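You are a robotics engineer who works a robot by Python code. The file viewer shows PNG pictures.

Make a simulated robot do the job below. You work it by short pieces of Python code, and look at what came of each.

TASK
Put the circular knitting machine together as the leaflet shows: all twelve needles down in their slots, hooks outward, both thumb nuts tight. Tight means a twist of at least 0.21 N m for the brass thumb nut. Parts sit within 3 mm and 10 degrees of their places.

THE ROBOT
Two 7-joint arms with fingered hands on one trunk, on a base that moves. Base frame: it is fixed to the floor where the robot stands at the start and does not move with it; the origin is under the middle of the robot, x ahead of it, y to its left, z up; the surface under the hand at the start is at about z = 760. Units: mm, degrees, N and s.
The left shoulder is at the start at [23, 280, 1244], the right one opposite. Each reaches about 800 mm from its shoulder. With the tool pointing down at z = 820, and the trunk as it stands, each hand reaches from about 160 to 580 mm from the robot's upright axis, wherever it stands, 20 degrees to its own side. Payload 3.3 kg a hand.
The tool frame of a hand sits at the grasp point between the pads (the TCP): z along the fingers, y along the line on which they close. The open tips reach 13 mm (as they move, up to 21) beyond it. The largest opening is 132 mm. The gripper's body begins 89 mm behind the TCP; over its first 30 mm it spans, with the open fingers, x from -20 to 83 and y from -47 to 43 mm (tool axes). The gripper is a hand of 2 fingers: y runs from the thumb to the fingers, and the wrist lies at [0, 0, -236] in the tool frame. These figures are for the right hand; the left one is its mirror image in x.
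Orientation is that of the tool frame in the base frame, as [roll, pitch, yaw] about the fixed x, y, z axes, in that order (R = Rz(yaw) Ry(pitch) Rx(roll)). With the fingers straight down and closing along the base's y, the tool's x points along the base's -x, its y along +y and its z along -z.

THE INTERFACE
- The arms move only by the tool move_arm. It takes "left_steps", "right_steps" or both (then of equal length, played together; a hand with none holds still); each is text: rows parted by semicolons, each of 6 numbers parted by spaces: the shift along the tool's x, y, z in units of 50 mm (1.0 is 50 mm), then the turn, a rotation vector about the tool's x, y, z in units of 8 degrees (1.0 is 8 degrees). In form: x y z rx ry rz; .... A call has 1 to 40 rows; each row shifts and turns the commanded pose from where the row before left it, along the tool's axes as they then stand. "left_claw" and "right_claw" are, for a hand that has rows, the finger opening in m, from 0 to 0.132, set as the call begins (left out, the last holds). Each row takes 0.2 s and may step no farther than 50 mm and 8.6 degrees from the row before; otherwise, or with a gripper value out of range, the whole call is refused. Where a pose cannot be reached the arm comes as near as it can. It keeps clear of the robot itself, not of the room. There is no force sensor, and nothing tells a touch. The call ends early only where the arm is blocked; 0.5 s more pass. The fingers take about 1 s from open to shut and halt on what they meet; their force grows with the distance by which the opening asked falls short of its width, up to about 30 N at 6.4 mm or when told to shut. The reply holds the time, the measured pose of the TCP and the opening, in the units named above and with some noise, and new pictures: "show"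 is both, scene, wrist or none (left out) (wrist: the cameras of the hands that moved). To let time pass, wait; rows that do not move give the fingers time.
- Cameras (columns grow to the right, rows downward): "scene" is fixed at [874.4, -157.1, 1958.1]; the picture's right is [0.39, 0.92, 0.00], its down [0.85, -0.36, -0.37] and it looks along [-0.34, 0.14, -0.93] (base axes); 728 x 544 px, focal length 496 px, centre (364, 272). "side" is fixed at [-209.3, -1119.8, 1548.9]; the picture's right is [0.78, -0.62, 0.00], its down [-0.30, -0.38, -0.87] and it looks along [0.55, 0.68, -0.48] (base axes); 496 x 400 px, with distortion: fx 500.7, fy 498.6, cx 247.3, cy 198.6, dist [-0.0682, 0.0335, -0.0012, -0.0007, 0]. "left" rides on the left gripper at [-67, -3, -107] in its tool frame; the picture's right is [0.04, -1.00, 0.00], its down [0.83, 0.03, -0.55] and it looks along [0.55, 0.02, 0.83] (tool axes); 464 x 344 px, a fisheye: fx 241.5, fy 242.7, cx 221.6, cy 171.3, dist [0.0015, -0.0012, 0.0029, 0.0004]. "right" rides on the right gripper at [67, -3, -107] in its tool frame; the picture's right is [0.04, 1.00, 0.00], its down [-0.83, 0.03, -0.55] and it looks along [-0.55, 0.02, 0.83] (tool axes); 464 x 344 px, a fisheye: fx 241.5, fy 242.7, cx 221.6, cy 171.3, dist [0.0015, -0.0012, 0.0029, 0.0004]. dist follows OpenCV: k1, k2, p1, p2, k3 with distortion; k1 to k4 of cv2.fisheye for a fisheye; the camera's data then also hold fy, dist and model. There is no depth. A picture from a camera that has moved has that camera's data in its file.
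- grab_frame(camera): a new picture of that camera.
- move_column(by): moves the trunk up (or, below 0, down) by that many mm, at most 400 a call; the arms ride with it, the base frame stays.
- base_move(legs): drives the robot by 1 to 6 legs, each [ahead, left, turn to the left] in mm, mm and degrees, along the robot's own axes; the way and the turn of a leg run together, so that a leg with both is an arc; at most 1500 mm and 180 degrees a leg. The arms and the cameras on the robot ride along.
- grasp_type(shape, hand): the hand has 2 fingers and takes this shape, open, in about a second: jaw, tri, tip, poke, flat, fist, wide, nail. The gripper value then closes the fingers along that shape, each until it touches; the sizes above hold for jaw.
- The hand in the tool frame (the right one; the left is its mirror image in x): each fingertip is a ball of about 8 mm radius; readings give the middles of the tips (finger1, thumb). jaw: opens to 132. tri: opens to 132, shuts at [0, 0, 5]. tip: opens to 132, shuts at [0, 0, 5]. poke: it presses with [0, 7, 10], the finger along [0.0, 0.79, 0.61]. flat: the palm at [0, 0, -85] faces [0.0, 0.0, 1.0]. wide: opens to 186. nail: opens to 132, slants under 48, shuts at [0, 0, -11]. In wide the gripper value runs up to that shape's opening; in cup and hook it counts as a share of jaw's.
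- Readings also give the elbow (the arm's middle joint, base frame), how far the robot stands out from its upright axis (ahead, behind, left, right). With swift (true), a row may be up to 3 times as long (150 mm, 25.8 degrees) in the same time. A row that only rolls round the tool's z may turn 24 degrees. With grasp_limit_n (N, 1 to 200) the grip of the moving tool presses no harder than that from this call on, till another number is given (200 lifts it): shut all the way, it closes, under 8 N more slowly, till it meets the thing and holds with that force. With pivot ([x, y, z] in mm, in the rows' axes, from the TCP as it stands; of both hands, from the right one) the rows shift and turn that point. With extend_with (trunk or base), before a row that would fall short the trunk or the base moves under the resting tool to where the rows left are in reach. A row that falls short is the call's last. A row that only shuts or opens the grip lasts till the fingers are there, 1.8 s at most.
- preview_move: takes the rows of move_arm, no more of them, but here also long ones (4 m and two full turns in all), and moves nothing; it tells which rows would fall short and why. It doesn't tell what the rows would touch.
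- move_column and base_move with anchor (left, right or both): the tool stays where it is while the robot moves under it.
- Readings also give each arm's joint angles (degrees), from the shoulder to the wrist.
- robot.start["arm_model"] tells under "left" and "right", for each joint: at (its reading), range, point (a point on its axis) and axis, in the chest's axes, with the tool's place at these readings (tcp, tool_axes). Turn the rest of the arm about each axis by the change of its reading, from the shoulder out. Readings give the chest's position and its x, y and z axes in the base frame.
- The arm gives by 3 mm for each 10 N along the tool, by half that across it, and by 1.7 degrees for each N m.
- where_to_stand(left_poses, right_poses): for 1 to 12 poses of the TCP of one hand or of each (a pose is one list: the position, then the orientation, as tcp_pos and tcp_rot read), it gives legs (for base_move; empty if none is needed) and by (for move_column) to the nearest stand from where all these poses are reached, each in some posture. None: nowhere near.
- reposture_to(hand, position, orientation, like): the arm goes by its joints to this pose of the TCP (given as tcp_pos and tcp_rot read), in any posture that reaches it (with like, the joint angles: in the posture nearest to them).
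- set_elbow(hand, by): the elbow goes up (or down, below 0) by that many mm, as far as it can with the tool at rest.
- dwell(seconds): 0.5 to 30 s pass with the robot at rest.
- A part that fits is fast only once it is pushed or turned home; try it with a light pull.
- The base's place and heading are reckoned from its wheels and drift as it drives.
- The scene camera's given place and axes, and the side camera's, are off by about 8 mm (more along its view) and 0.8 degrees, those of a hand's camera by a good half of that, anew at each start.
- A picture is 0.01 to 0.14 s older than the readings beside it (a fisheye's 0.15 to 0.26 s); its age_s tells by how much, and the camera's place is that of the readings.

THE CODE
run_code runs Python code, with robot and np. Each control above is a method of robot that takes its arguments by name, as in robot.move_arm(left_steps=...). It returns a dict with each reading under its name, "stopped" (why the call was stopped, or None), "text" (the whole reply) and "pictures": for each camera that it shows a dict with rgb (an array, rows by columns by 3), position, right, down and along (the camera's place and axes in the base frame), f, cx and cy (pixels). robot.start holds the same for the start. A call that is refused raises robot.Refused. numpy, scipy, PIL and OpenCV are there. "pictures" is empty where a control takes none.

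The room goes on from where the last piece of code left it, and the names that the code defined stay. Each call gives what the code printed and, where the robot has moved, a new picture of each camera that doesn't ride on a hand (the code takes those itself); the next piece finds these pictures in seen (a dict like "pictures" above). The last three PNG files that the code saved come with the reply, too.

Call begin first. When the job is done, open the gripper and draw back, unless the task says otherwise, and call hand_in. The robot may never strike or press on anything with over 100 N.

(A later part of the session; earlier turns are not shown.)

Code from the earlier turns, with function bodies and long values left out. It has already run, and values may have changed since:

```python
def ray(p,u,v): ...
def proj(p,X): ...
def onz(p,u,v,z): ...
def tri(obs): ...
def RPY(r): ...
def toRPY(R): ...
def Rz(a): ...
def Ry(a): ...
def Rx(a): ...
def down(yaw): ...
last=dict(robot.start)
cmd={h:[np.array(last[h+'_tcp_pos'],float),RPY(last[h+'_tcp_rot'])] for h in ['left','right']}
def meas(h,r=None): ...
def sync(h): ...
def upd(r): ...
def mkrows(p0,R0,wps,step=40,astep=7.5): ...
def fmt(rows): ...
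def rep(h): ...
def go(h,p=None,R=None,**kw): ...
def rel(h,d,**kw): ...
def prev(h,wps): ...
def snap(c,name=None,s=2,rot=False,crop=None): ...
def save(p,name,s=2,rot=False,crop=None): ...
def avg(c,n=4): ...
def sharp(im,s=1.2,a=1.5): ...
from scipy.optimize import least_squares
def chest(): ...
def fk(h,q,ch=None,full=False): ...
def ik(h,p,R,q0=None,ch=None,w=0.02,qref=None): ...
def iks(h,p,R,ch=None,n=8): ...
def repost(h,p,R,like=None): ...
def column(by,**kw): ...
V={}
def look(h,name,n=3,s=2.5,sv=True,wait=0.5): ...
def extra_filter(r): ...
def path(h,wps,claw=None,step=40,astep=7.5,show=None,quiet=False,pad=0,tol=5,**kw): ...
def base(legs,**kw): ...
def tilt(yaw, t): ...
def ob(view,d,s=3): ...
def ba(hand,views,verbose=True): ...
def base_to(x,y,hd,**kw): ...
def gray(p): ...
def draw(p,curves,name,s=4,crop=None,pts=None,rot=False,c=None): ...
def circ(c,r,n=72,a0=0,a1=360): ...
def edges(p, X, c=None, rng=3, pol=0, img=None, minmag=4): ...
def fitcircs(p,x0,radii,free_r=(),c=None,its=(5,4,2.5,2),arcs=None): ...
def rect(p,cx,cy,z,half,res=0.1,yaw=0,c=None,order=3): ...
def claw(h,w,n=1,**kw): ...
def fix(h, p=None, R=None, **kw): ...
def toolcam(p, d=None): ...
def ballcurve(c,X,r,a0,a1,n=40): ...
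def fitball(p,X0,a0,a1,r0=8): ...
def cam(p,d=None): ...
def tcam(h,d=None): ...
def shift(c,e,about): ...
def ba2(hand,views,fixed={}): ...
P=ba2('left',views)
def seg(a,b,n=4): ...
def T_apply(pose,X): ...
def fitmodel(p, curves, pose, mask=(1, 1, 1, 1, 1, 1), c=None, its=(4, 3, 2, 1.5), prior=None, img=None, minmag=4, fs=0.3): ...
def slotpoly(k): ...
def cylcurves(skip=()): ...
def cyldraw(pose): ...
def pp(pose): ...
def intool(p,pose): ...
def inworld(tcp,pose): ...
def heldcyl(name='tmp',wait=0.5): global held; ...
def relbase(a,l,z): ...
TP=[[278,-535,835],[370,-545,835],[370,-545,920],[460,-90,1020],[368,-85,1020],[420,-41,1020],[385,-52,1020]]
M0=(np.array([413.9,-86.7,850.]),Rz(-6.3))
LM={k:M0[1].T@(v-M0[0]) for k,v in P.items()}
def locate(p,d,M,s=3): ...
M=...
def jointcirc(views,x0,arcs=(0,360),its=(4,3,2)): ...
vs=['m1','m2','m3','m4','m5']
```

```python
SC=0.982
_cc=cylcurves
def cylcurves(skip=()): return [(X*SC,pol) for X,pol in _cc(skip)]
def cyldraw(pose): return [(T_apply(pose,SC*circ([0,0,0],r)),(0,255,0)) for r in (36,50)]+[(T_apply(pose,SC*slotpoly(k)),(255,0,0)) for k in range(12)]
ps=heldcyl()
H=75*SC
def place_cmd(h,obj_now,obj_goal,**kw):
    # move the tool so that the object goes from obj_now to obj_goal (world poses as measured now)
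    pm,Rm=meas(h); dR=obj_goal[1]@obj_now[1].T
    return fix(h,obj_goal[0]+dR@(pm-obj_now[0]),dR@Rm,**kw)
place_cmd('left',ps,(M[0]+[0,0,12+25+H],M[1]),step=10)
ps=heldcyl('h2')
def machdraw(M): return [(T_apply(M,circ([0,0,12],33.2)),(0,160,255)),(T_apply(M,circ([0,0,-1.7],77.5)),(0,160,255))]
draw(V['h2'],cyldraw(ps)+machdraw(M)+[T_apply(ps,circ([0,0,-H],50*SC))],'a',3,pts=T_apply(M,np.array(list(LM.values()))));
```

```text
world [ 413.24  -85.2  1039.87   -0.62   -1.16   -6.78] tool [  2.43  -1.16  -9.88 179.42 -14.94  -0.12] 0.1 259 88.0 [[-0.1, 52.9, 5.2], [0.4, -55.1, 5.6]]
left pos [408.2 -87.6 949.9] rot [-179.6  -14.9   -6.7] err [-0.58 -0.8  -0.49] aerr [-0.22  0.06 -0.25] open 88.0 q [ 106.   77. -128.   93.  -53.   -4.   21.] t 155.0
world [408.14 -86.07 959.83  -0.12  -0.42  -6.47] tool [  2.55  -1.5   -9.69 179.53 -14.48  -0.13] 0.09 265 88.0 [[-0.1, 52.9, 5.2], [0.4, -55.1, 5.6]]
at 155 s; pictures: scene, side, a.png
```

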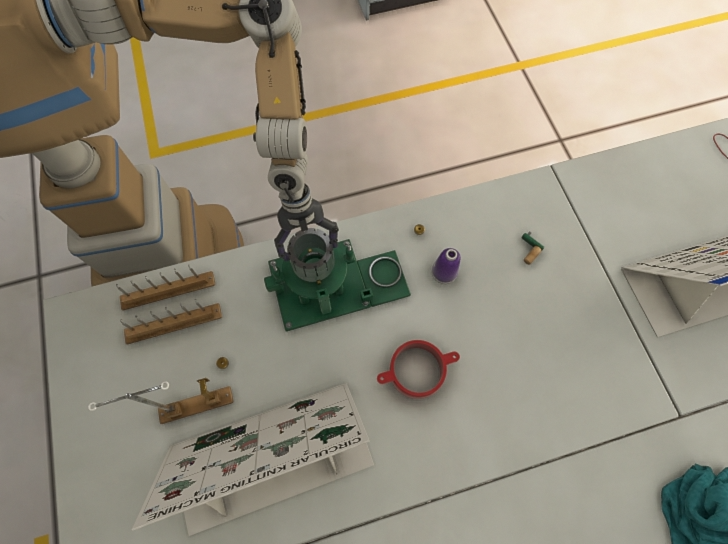

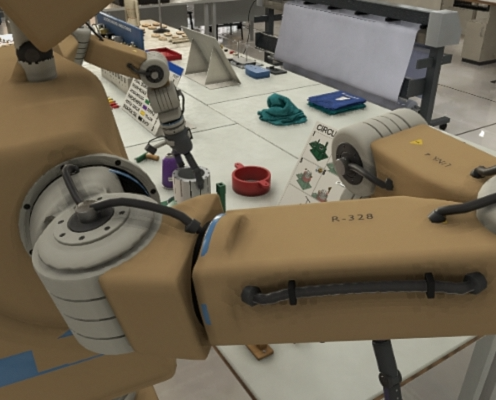

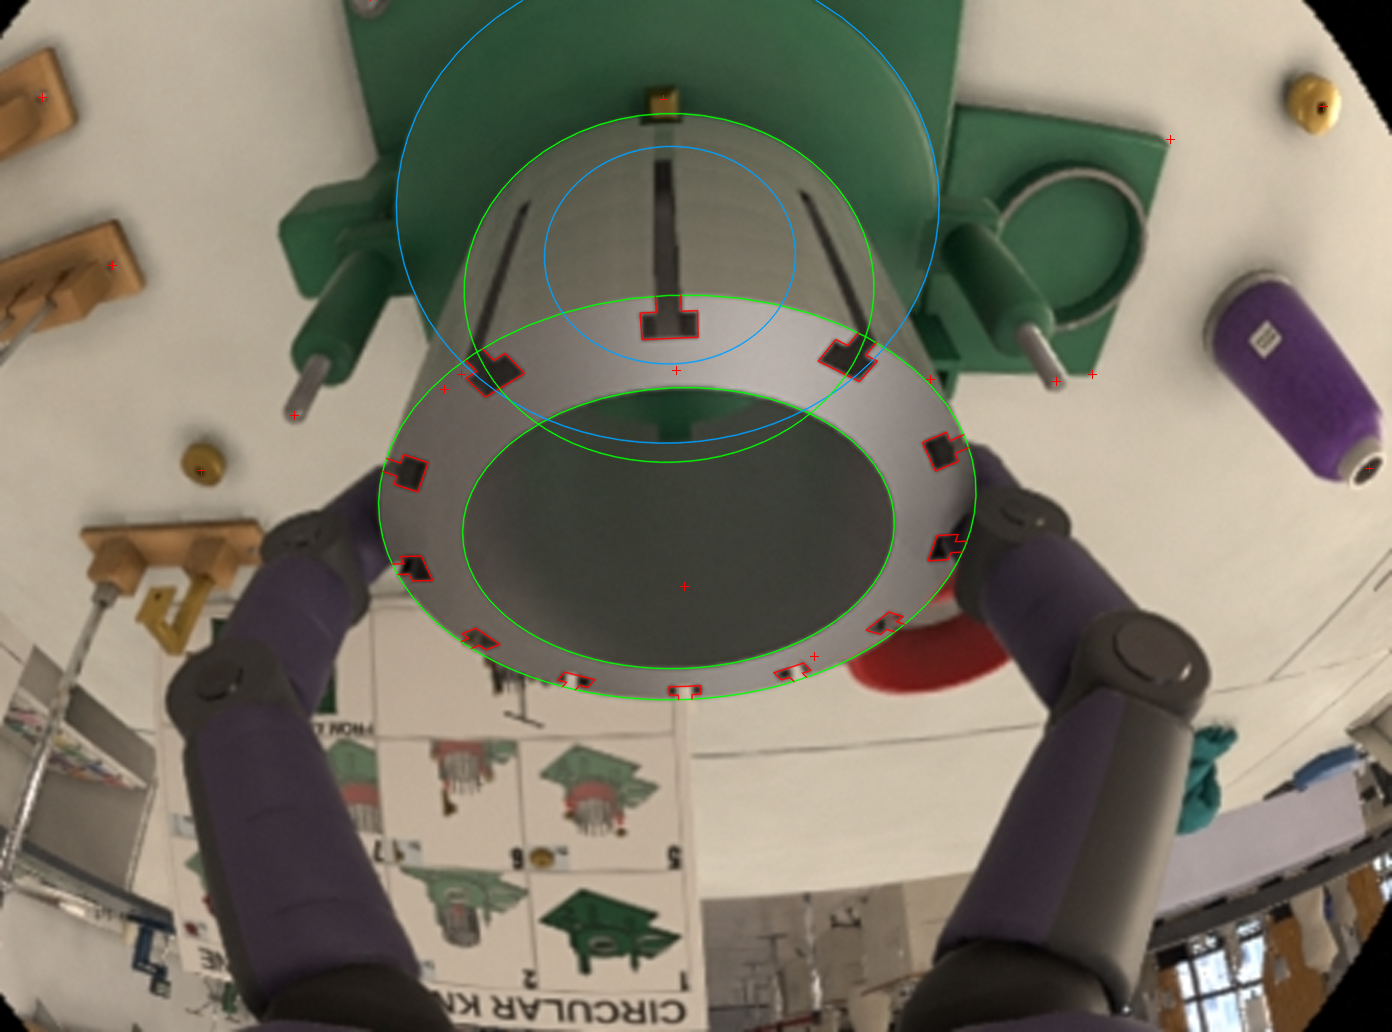

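```python
rel('left',[0.3,0.3,-21],step=6); ps=heldcyl()
for dz in (-5,-5,-4):
    rel('left',[0,0,dz],step=2.5); ps=heldcyl()
save(V['tmp'],'a',3)
```

```text
left pos [407.8 -87.2 929.1] rot [-179.6  -14.8   -6.7] err [-1.28 -0.7  -0.29] aerr [-0.21  0.16 -0.25] open 88.0 q [ 100.   75. -127.   91.  -48.   -4.   20.] t 156.7
world [407.71 -85.77 938.95  -0.08  -0.45  -6.53] tool [  2.63  -1.71  -9.79 179.55 -14.45  -0.07] 0.09 269 88.0 [[-0.1, 52.9, 5.2], [0.4, -55.1, 5.6]]
left pos [408.  -88.  922.8] rot [-179.6  -14.8   -6.7] err [-1.08 -1.5  -1.59] aerr [-0.21  0.16 -0.25] open 88.0 q [  98.   76. -125.   91.  -49.   -4.   20.] t 158.0
world [409.38 -85.89 933.75  -0.12   0.06  -6.59] tool [  2.73  -1.21  -9.67 179.49 -14.96  -0.01] 0.09 267 88.0 [[-0.1, 52.9, 5.2], [0.4, -55.1, 5.6]]
left pos [408.7 -87.6 918.4] rot [-179.6  -14.8   -6.7] err [-0.38 -1.1  -0.99] aerr [-0.21  0.16 -0.25] open 88.0 q [  97.   75. -125.   90.  -47.   -4.   20.] t 159.1
world [408.77 -86.01 928.67  -0.09   0.02  -6.51] tool [  2.37  -1.55  -9.68 179.55 -14.92  -0.09] 0.09 266 88.0 [[-0.1, 52.9, 5.2], [0.4, -55.1, 5.6]]
left pos [409.3 -87.  916.4] rot [-179.6  -14.8   -6.7] err [ 0.22 -0.5   1.01] aerr [-0.21  0.16 -0.25] open 88.0 q [  96.   75. -125.   90.  -47.   -4.   20.] t 160.3
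world [409.19 -86.   926.03  -0.1    0.13  -6.54] tool [  2.26  -1.05  -9.35 179.53 -15.03  -0.06] 0.09 266 88.0 [[-0.1, 52.9, 5.2], [0.4, -55.1, 5.6]]
at 161 s; pictures: scene, side, a.png
```

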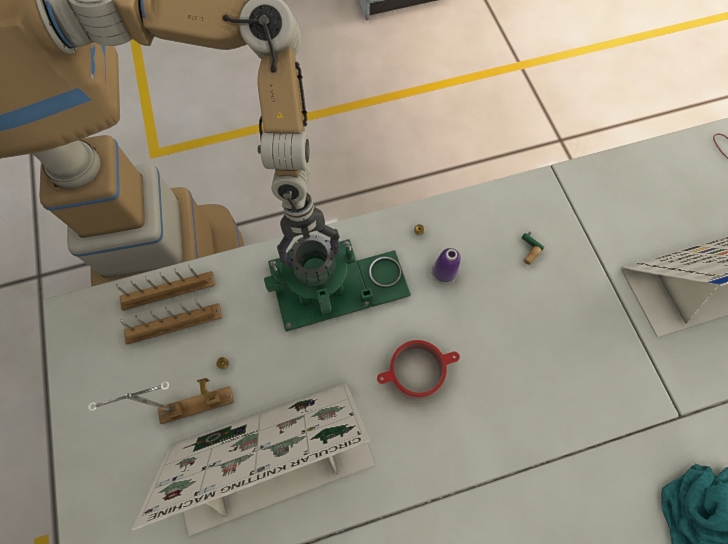

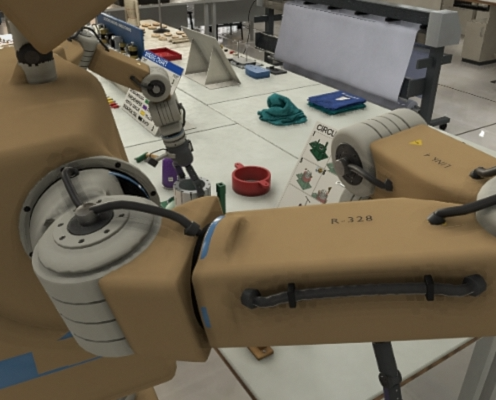

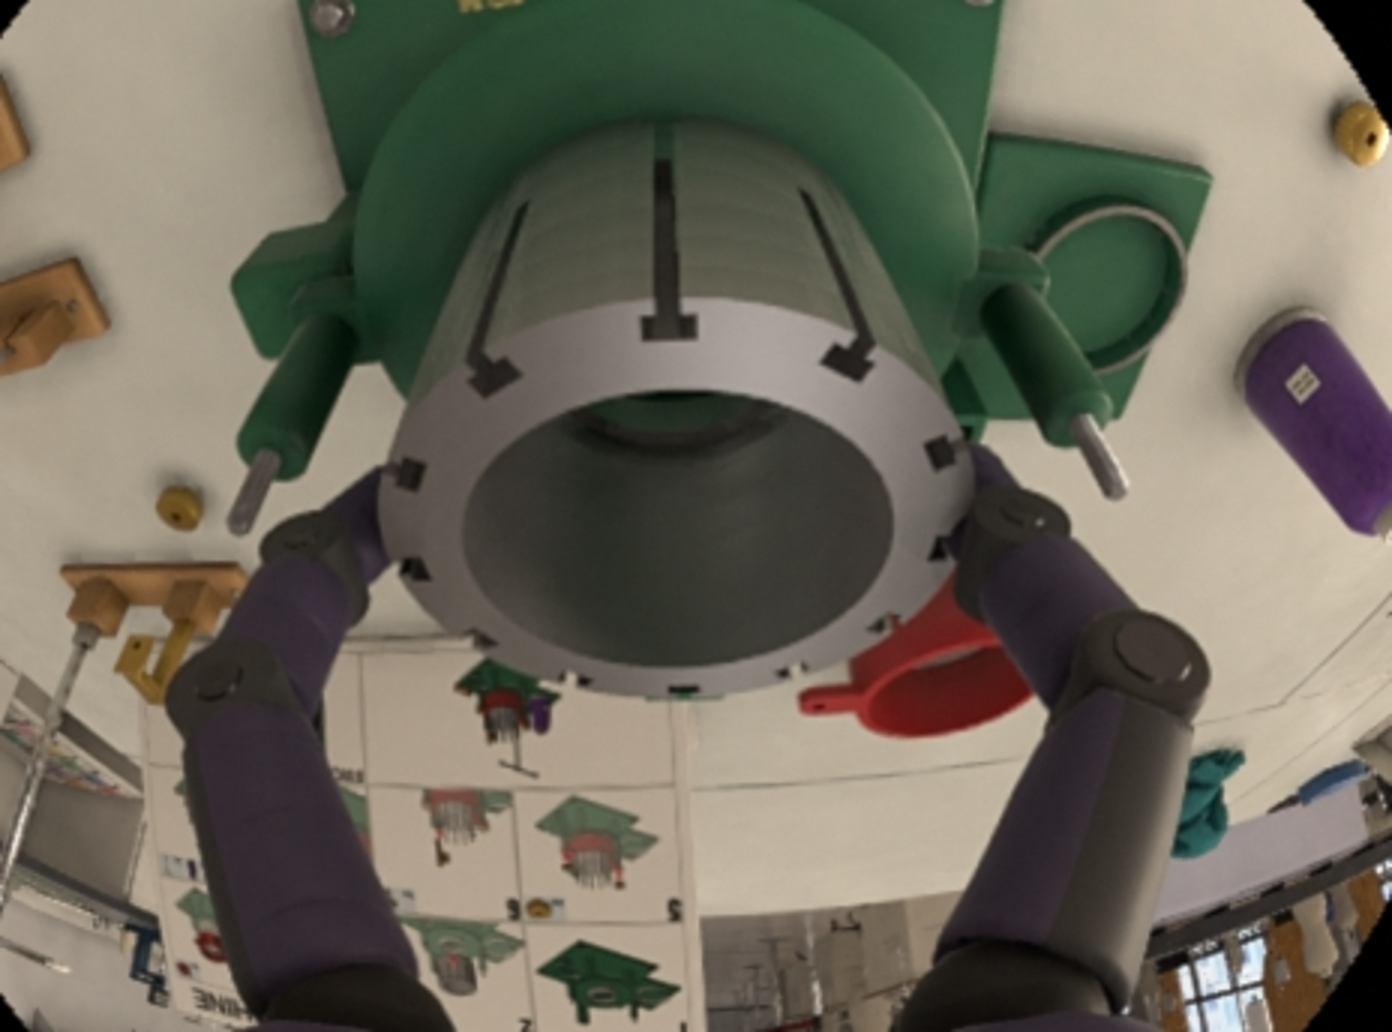

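```python
for dz in (-3,-2,-2):
    rel('left',[0,0,dz],step=2); ps=heldcyl()
save(V['tmp'],'a',5,crop=(130,10,330,170))
```

```text
left pos [409.1 -87.6 915.2] rot [-179.5  -15.    -6.7] err [ 0.02 -1.1   2.81] aerr [-0.14 -0.05 -0.23] open 87.8 q [  96.   75. -125.   89.  -46.   -4.   20.] t 161.4
world [409.19 -86.36 925.76  -0.08   0.15  -6.53] tool [  2.68  -1.33 -10.3  179.45 -15.05  -0.04] 0.09 263 87.8 [[-0.1, 52.9, 5.2], [0.4, -55.1, 5.6]]
left pos [409.1 -87.7 914.7] rot [-179.4  -14.9   -6.7] err [ 0.02 -1.2   4.31] aerr [-0.03  0.04 -0.2 ] open 88.0 q [  96.   74. -125.   89.  -46.   -4.   20.] t 162.3
world [409.01 -86.2  925.81  -0.07   0.2   -6.45] tool [  2.6   -1.59 -10.79 179.38 -15.1   -0.1 ] 0.1 267 87.8 [[-0.1, 52.9, 5.2], [0.4, -55.1, 5.6]]
PROBLEM None []
left pos [407.8 -87.4 915.6] rot [-179.4  -15.    -6.7] err [-1.28 -0.9   7.21] aerr [-0.04 -0.06 -0.2 ] open 87.6 q [  96.   74. -125.   89.  -46.   -4.   20.] t 163.3
Traceback (most recent call last):
  File "code55", line 3, in <module>
    rel('left',[0,0,dz],step=2); ps=heldcyl()
    ~~~^^^^^^^^^^^^^^^^^^^^^^^^
  File "code3", line 63, in rel
    def rel(h,d,**kw): return go(h,cmd[h][0]+np.array(d,float),**kw)
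                              ~~^^^^^^^^^^^^^^^^^^^^^^^^^^^^^^^^^^^^
  File "code3", line 62, in go
    def go(h,p=None,R=None,**kw): return path(h,[(p,R)],**kw)
                                         ~~~~^^^^^^^^^^^^^^^^
  File "code15", line 27, in path
    print('PROBLEM',r['stopped'],extra); rep(h); sync(h); raise RuntimeError('move fell short')
                                                          ^^^^^^^^^^^^^^^^^^^^^^^^^^^^^^^^^^^^^
RuntimeError: move fell short
at 163 s; pictures: scene, side
```

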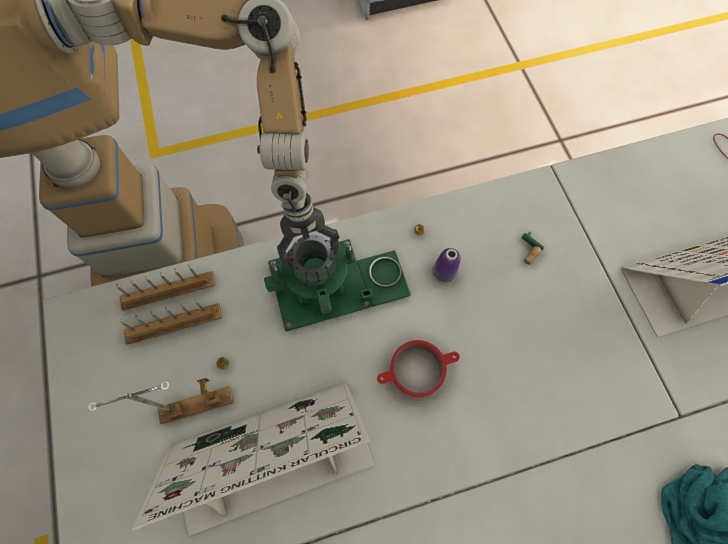

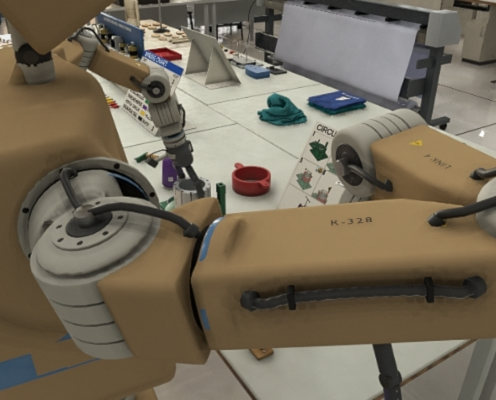

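```python
cmd['left'][0]=cmd['left'][0]+[1,1,-7]
rel('left',[0,0,6.5],step=4,tol=10)
claw('left',112,2)
rel('left',[0,0,40],step=10)
claw('left',132,1)
p=look('left','s1',sv=False)
CY,e,n=fitmodel(p,cylcurves(),ps);print(pp(CY),e,n)
prev('left',[([350,-82,955],tilt(-6.5,30)),([345,-80,900],tilt(-6.5,35))])
draw(p,cyldraw(CY)+machdraw(M)+[T_apply(CY,circ([0,0,-H],50*SC))],'a',3);
```

```text
left pos [408.9 -87.5 916.2] rot [-179.5  -14.8   -6.7] err [ 0.1 -1.1  1.1] aerr [-0.07  0.21 -0.03] open 87.8 q [  96.   75. -125.   90.  -47.   -4.   20.] t 164.1
open 112.9 [[-0.8, 63.8, 5.7], [0.1, -63.9, 5.3]]  
left pos [407.9 -86.7 954.9] rot [-179.6  -15.    -6.8] err [-0.9 -0.3 -0.2] aerr [-0.19  0.02 -0.15] open 112.9 q [ 101.   77. -122.   92.  -54.   -4.   19.] t 166.7
open 132.0 [[0.3, 73.6, 5.0], [0.5, -75.3, 4.6]]  
[408.53 -85.93 926.48  -0.15   0.21  -6.56] 0.10514515803014096 272
every row is in reach
left fingertips at the last pose, as now bent (base frame): [[340.0, -155.0, 895.0], [356.0, -7.0, 895.0]]
at 168 s; pictures: scene, side, a.png
```

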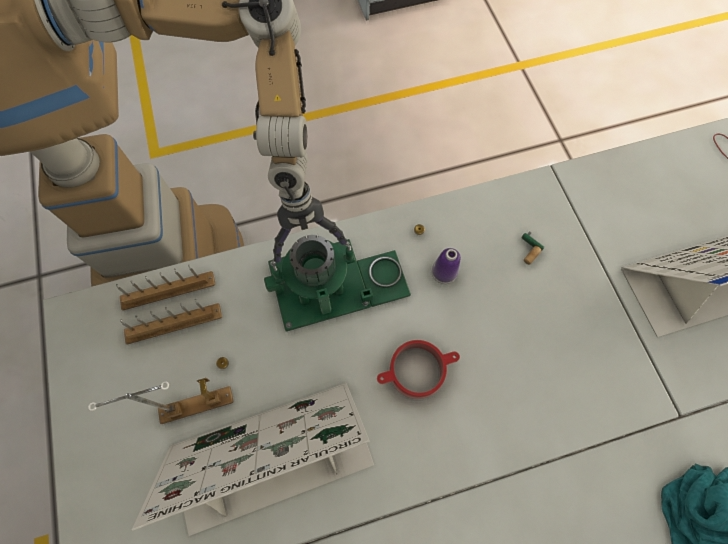

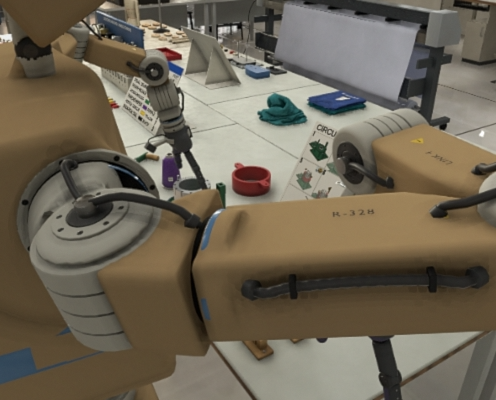

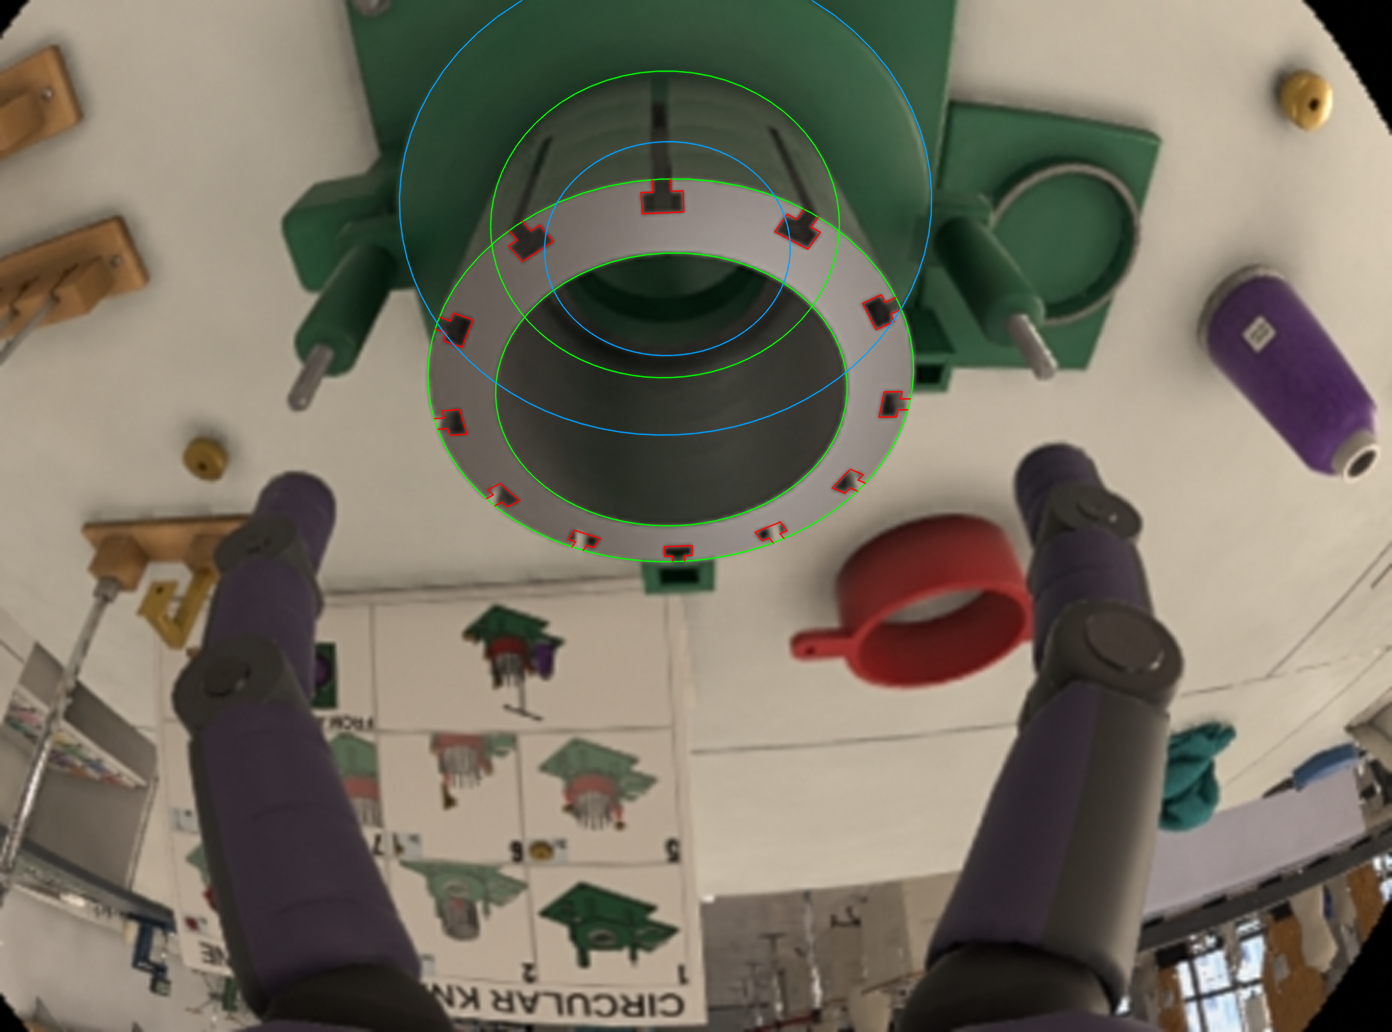

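```python
path('left',[([340,-78,958],tilt(-6.5,25)),([335,-78,885],tilt(-6.5,38))],step=15,astep=4)
p=look('left','s2',sv=False,n=4)
CY2,e,n=fitmodel(p,cylcurves(),CY,mask=(1,1,1,0,0,1));print(pp(CY2),e,n)
save(sharp(p['rgb'],1,1),'a',7,True,(140,50,310,220))
```

```text
left pos [334.3 -79.3 884.3] rot [180.  -37.8  -6.4] err [-0.7 -1.3 -0.7] aerr [0.02 0.2  0.1 ] open 132.0 q [  81.   92. -145.  107.   13.  -18.   -0.] t 170.5
[419.19 -89.57 925.29  -0.15   0.21  -7.1 ] 0.3461010168563824 238
at 171 s; pictures: scene, side, a.png
```

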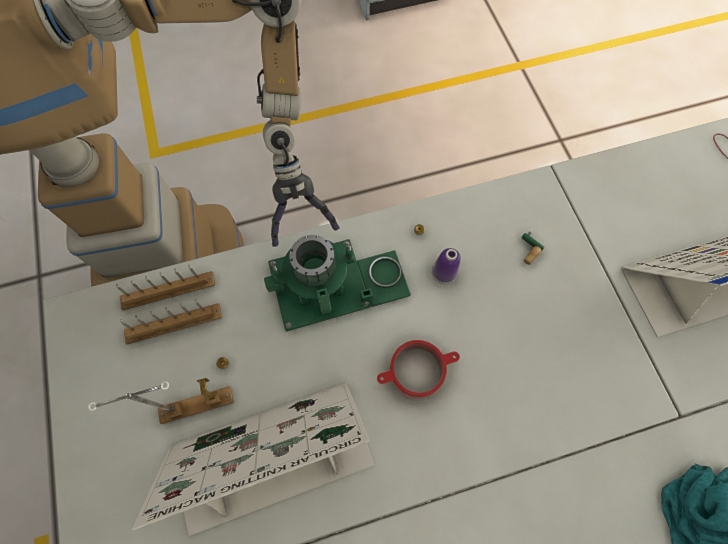

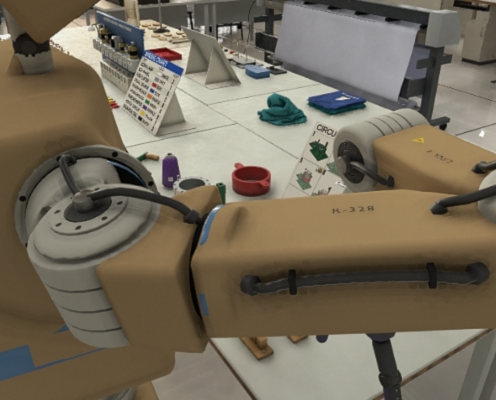

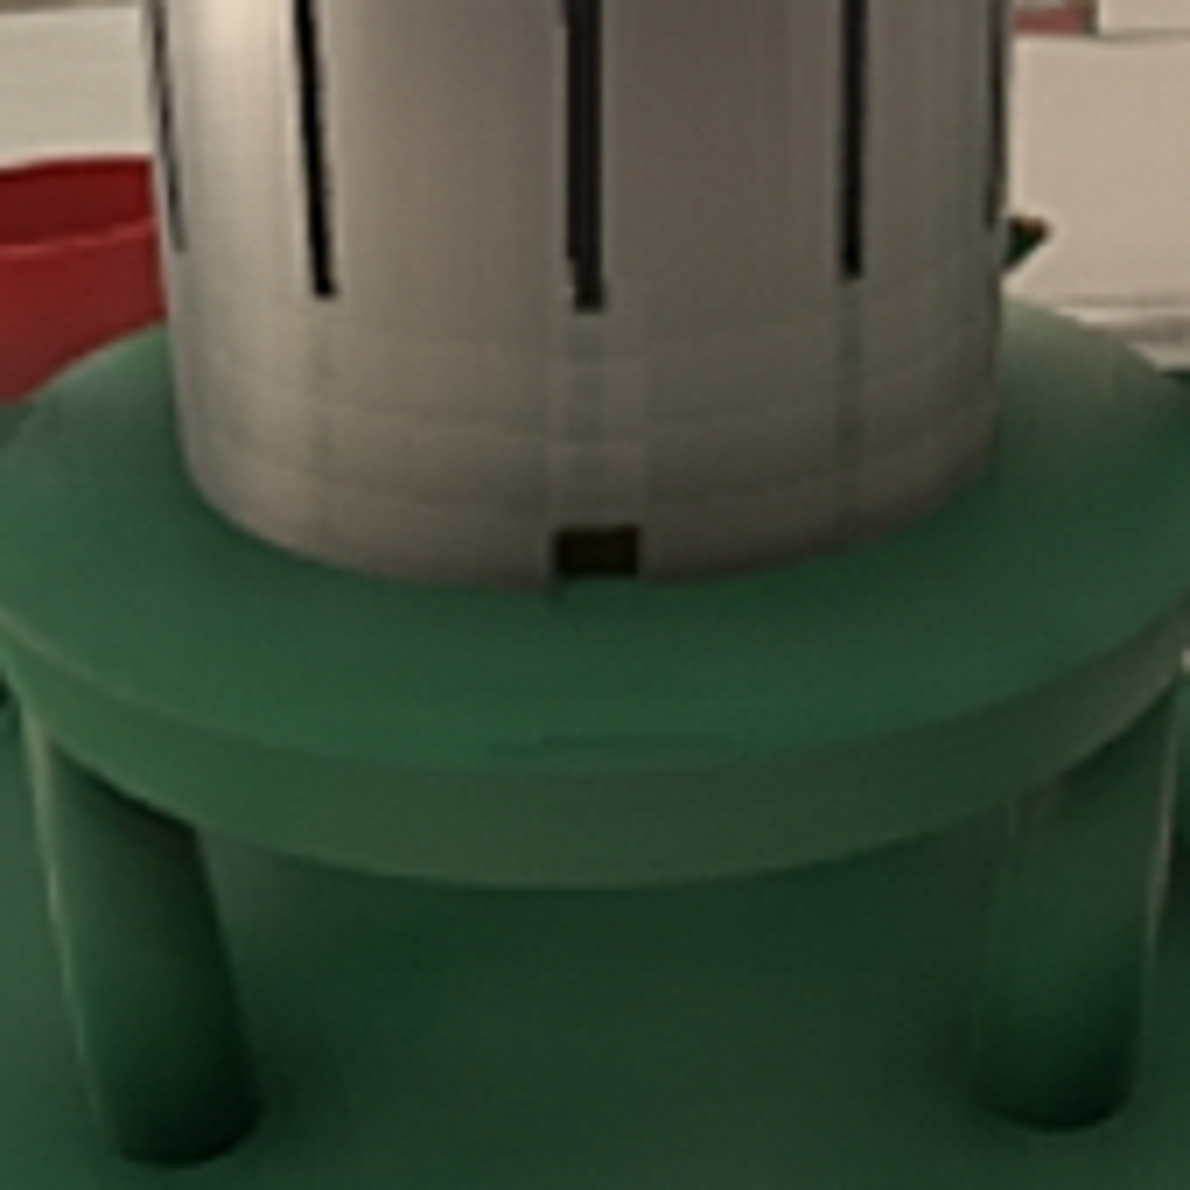

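```python
path('left',[([335,-80,990],tilt(-6.5,15)),([360,-250,1000],down(-50)),([388,-345,930],down(-96.3))],claw=20)
p=look('left','k1',s=3)
print(last['left_opening'],last['left_fingertips'])
```

```text
left pos [ 388.6 -347.8  928.7] rot [179.8  -0.1 -96.3] err [ 0.6 -2.8 -1.3] aerr [-0.08  0.21 -0.  ] open 19.3 q [  95.   33. -119.   90.  -64.    4.  -27.] t 175.0
19.3 [[0.2, 18.2, 5.4], [0.8, -19.4, 4.3]]
at 175 s; pictures: scene, side, k1.png
```

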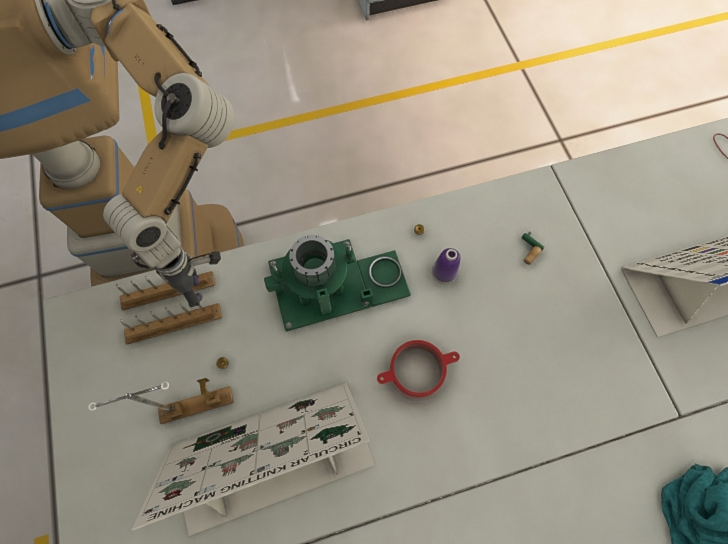

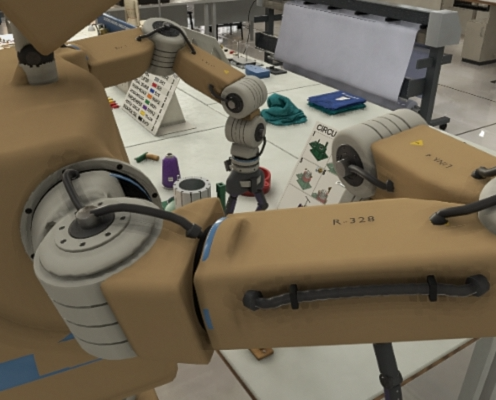

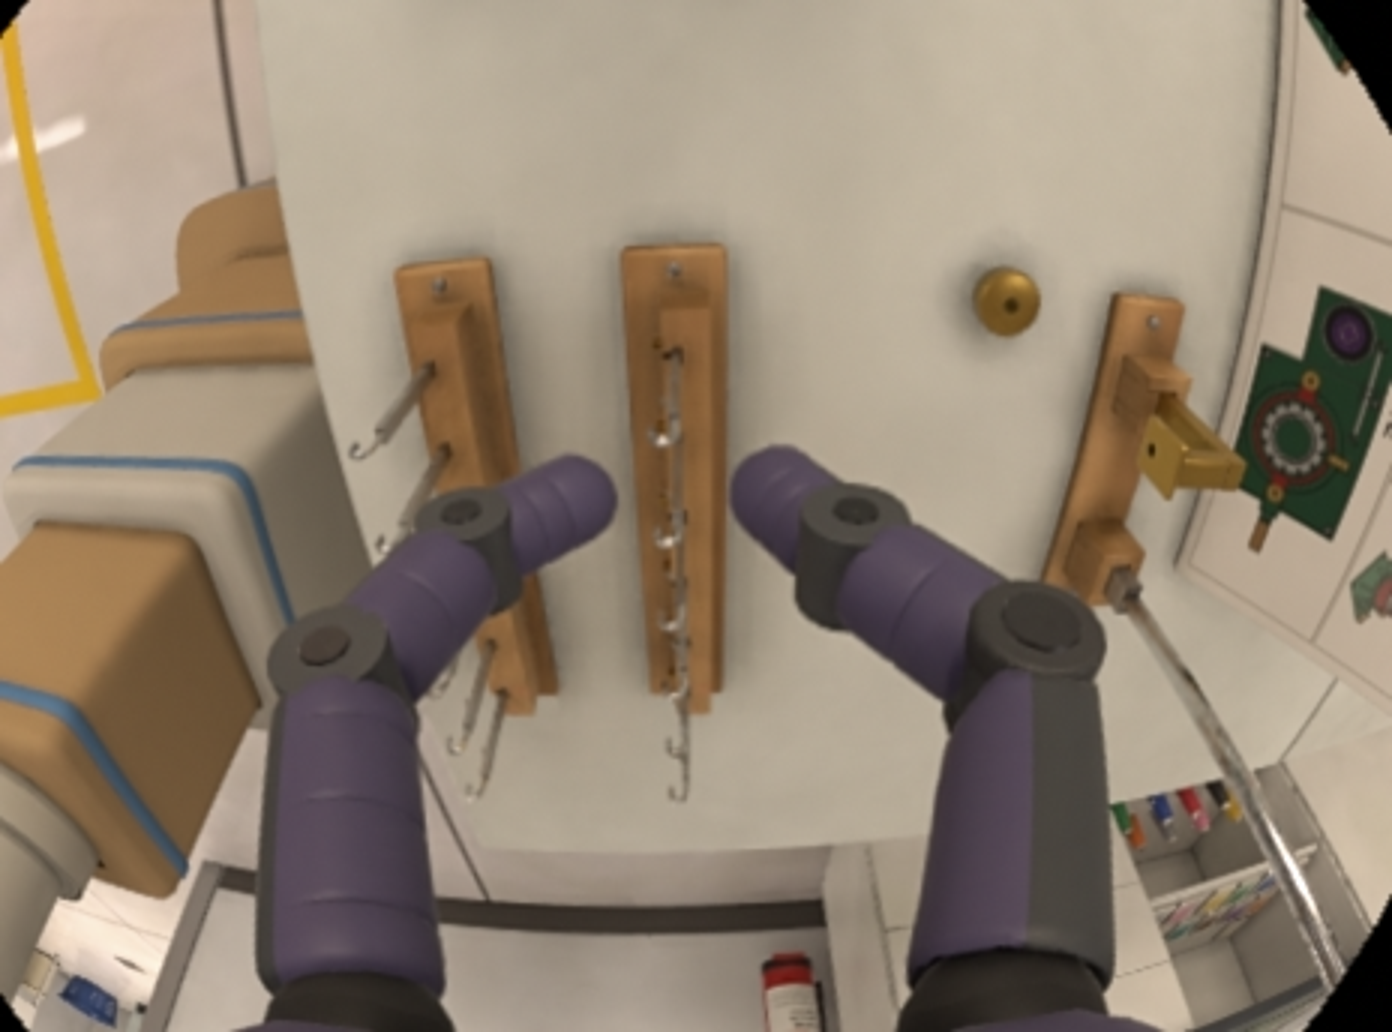

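```python
go('left',[340,-370,885],down(-96.3),claw=132,step=25)
p=look('left','k2',s=3)
go('left',[375,-450,890],tilt(-6.3,12),step=25)
p=look('left','k3',s=3)
```

```text
left pos [ 342.4 -369.6  885.6] rot [179.9  -0.1 -96.2] err [2.4 0.4 0.6] aerr [-0.09  0.11  0.1 ] open 132.1 q [  88.   31. -119.   97.  -60.   -6.  -19.] t 177.2
left pos [ 376.2 -450.2  890.3] rot [179.8 -11.9  -6. ] err [ 1.2 -0.2  0.3] aerr [-0.18  0.12  0.26] open 132.1 q [  77.   22. -103.   90.  -68.  -24.   72.] t 180.9
at 181 s; pictures: scene, side, k2.png, k3.png
```

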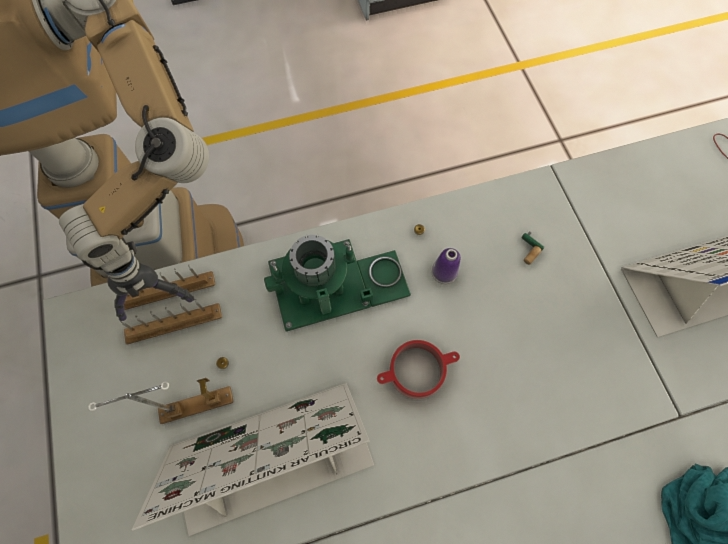

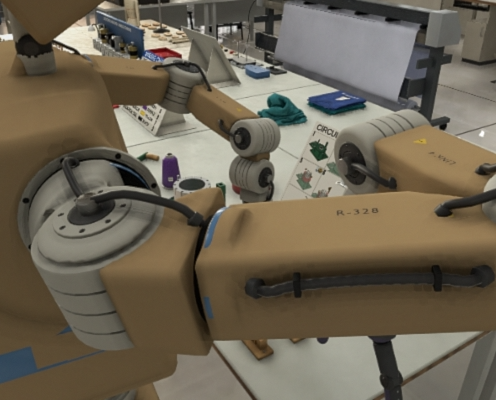

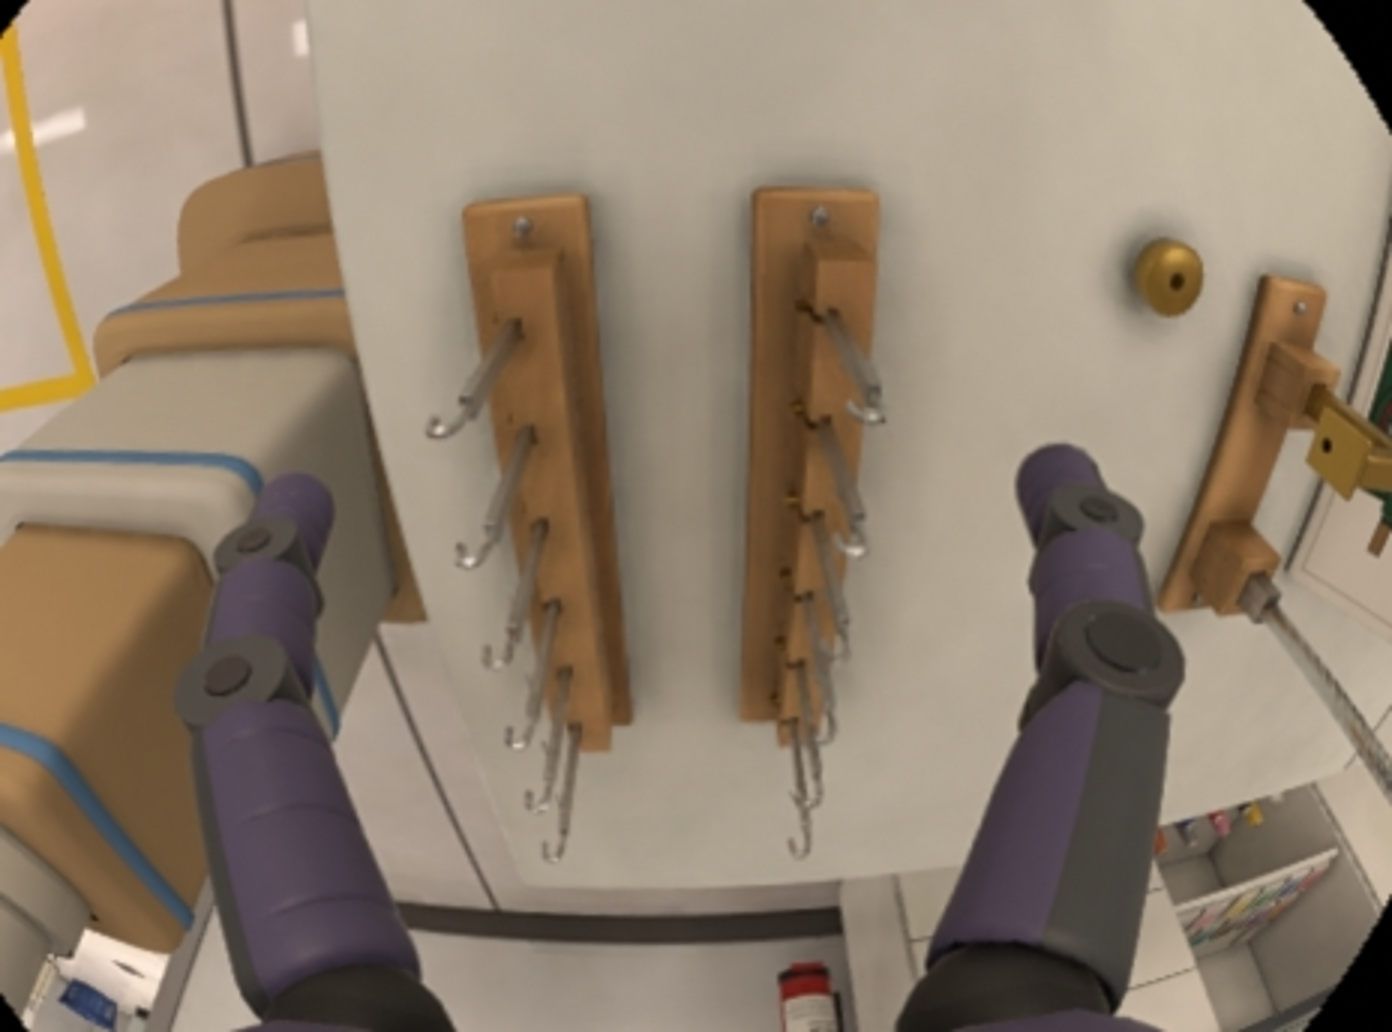

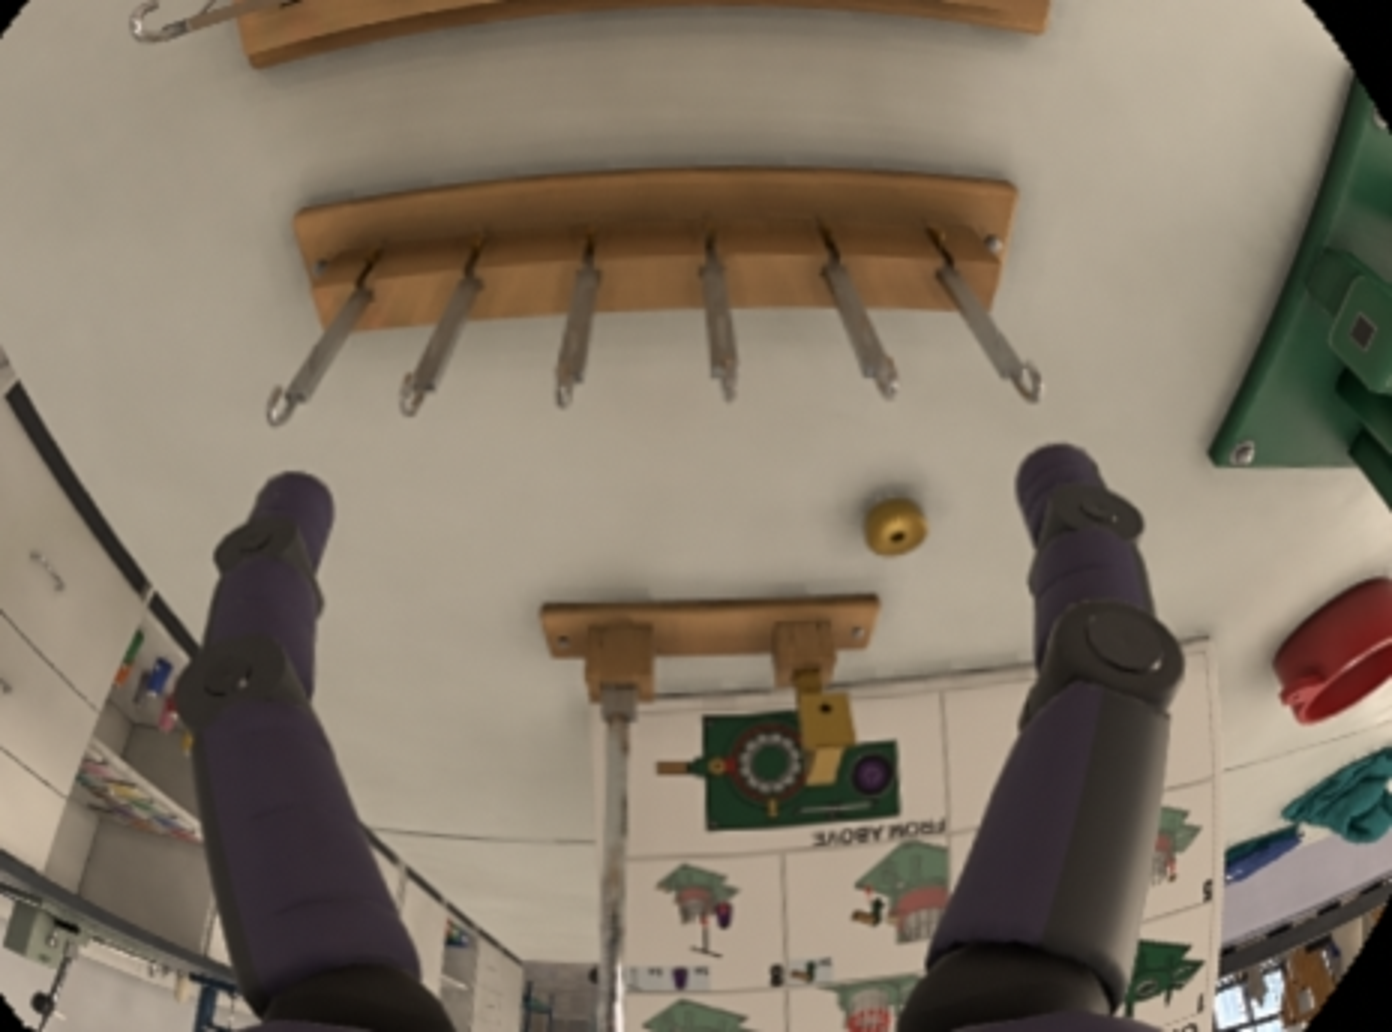

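```python
def T3(*obs,s=3):
    X,r=tri([(cam(V[v]),(U+.5)/s-.5,(W+.5)/s-.5) for v,U,W in obs]); return X,np.abs(r).max().round(1)
def inM(X): return M[1].T@(X-M[0])
a=[(829,316),(823,422),(815,517),(805,598),(797,666),(790,722)];b=[(945,271),(833,267),(712,267),(589,273),(470,281),(362,292)]
for u,w in zip(a,b):
    X,r=T3(('k2',*u),('k3',*w));print('B',X,inM(X),r)
for u,w in zip([(873,390),(857,519)],[(1018,371),(875,371)]):
    X,r=T3(('k2',*u),('k3',*w));print('Btop',X,inM(X),r)
for u,w in zip([(515,327),(527,434),(564,672),(575,730)],[(429,371),(442,453),(490,646),(501,695)]):
    X,r=T3(('k2',*u),('k1',*w));print('A',X,inM(X),r, inM(onz(cam(V['k2']),u[0]/3-.33,u[1]/3-.33,800)))
for n,o in dict(scrB=[('k1',673,271),('k2',820,216),('k3',992,243)],scrA=[('k1',439,286),('k2',522,227)],nut=[('k1',1011,305),('k2',1177,281),('k3',897,537)],hookB=[('k1',663,440),('k2',866,417),('k3',1036,397)],stand=[('k1',1153,322),('k2',1300,307),('k3',858,633)],eye=[('k1',1152,451),('k2',1327,445),('k3',826,709)]).items():
    X,r=T3(*o);print(n,X,inM(X),r)
save(sharp(V['k2']['rgb'],1,1),'a',10,False,(230,60,330,200))
```

```text
B [ 387.46 -370.45  792.97] [   9.78 -285.34  -56.95] 0.4
B [ 383.88 -404.3   792.89] [   9.89 -319.38  -57.04] 0.6
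B [ 379.84 -438.55  793.54] [   9.59 -353.87  -56.38] 0.7
B [ 375.5  -472.38  794.75] [   8.95 -387.97  -55.18] 0.2
B [ 371.44 -506.48  794.93] [   8.61 -422.31  -55.  ] 0.3
B [ 367.64 -540.56  794.48] [   8.54 -456.6   -55.44] 0.4
Btop [ 386.36 -369.3   846.61] [   8.56 -284.32   -3.32] 1.1
Btop [ 383.22 -404.45  845.51] [   9.26 -319.61   -4.41] 0.1
A [ 302.2  -356.79  807.49] [ -76.46 -281.01  -42.44] 0.3 [ -78.32 -283.23  -49.93]
A [ 298.7  -387.46  810.47] [ -76.61 -311.89  -39.46] 0.4 [ -79.16 -316.83  -49.93]
A [ 281.81 -496.57  795.5 ] [ -81.56 -422.18  -54.43] 0.3 [ -80.27 -417.05  -49.93]
A [ 281.3  -521.03  804.45] [ -79.41 -446.56  -45.48] 0.1 [ -80.41 -451.76  -49.93]
scrB [ 390.17 -346.13  770.68] [   9.83 -260.87  -79.25] 1.3
scrA [ 302.71 -335.27  775.88] [ -78.29 -259.57  -74.05] 0.1
nut [ 521.92 -371.69  774.76] [ 143.58 -271.98  -75.16] 0.8
hookB [ 382.94 -369.9   859.13] [   5.22 -285.28    9.2 ] 0.8
stand [ 597.82 -383.89  770.34] [ 220.36 -275.88  -79.58] 0.5
eye [ 560.55 -410.05  832.  ] [ 186.15 -305.93  -17.92] 0.5
at 181 s; pictures: a.png
```

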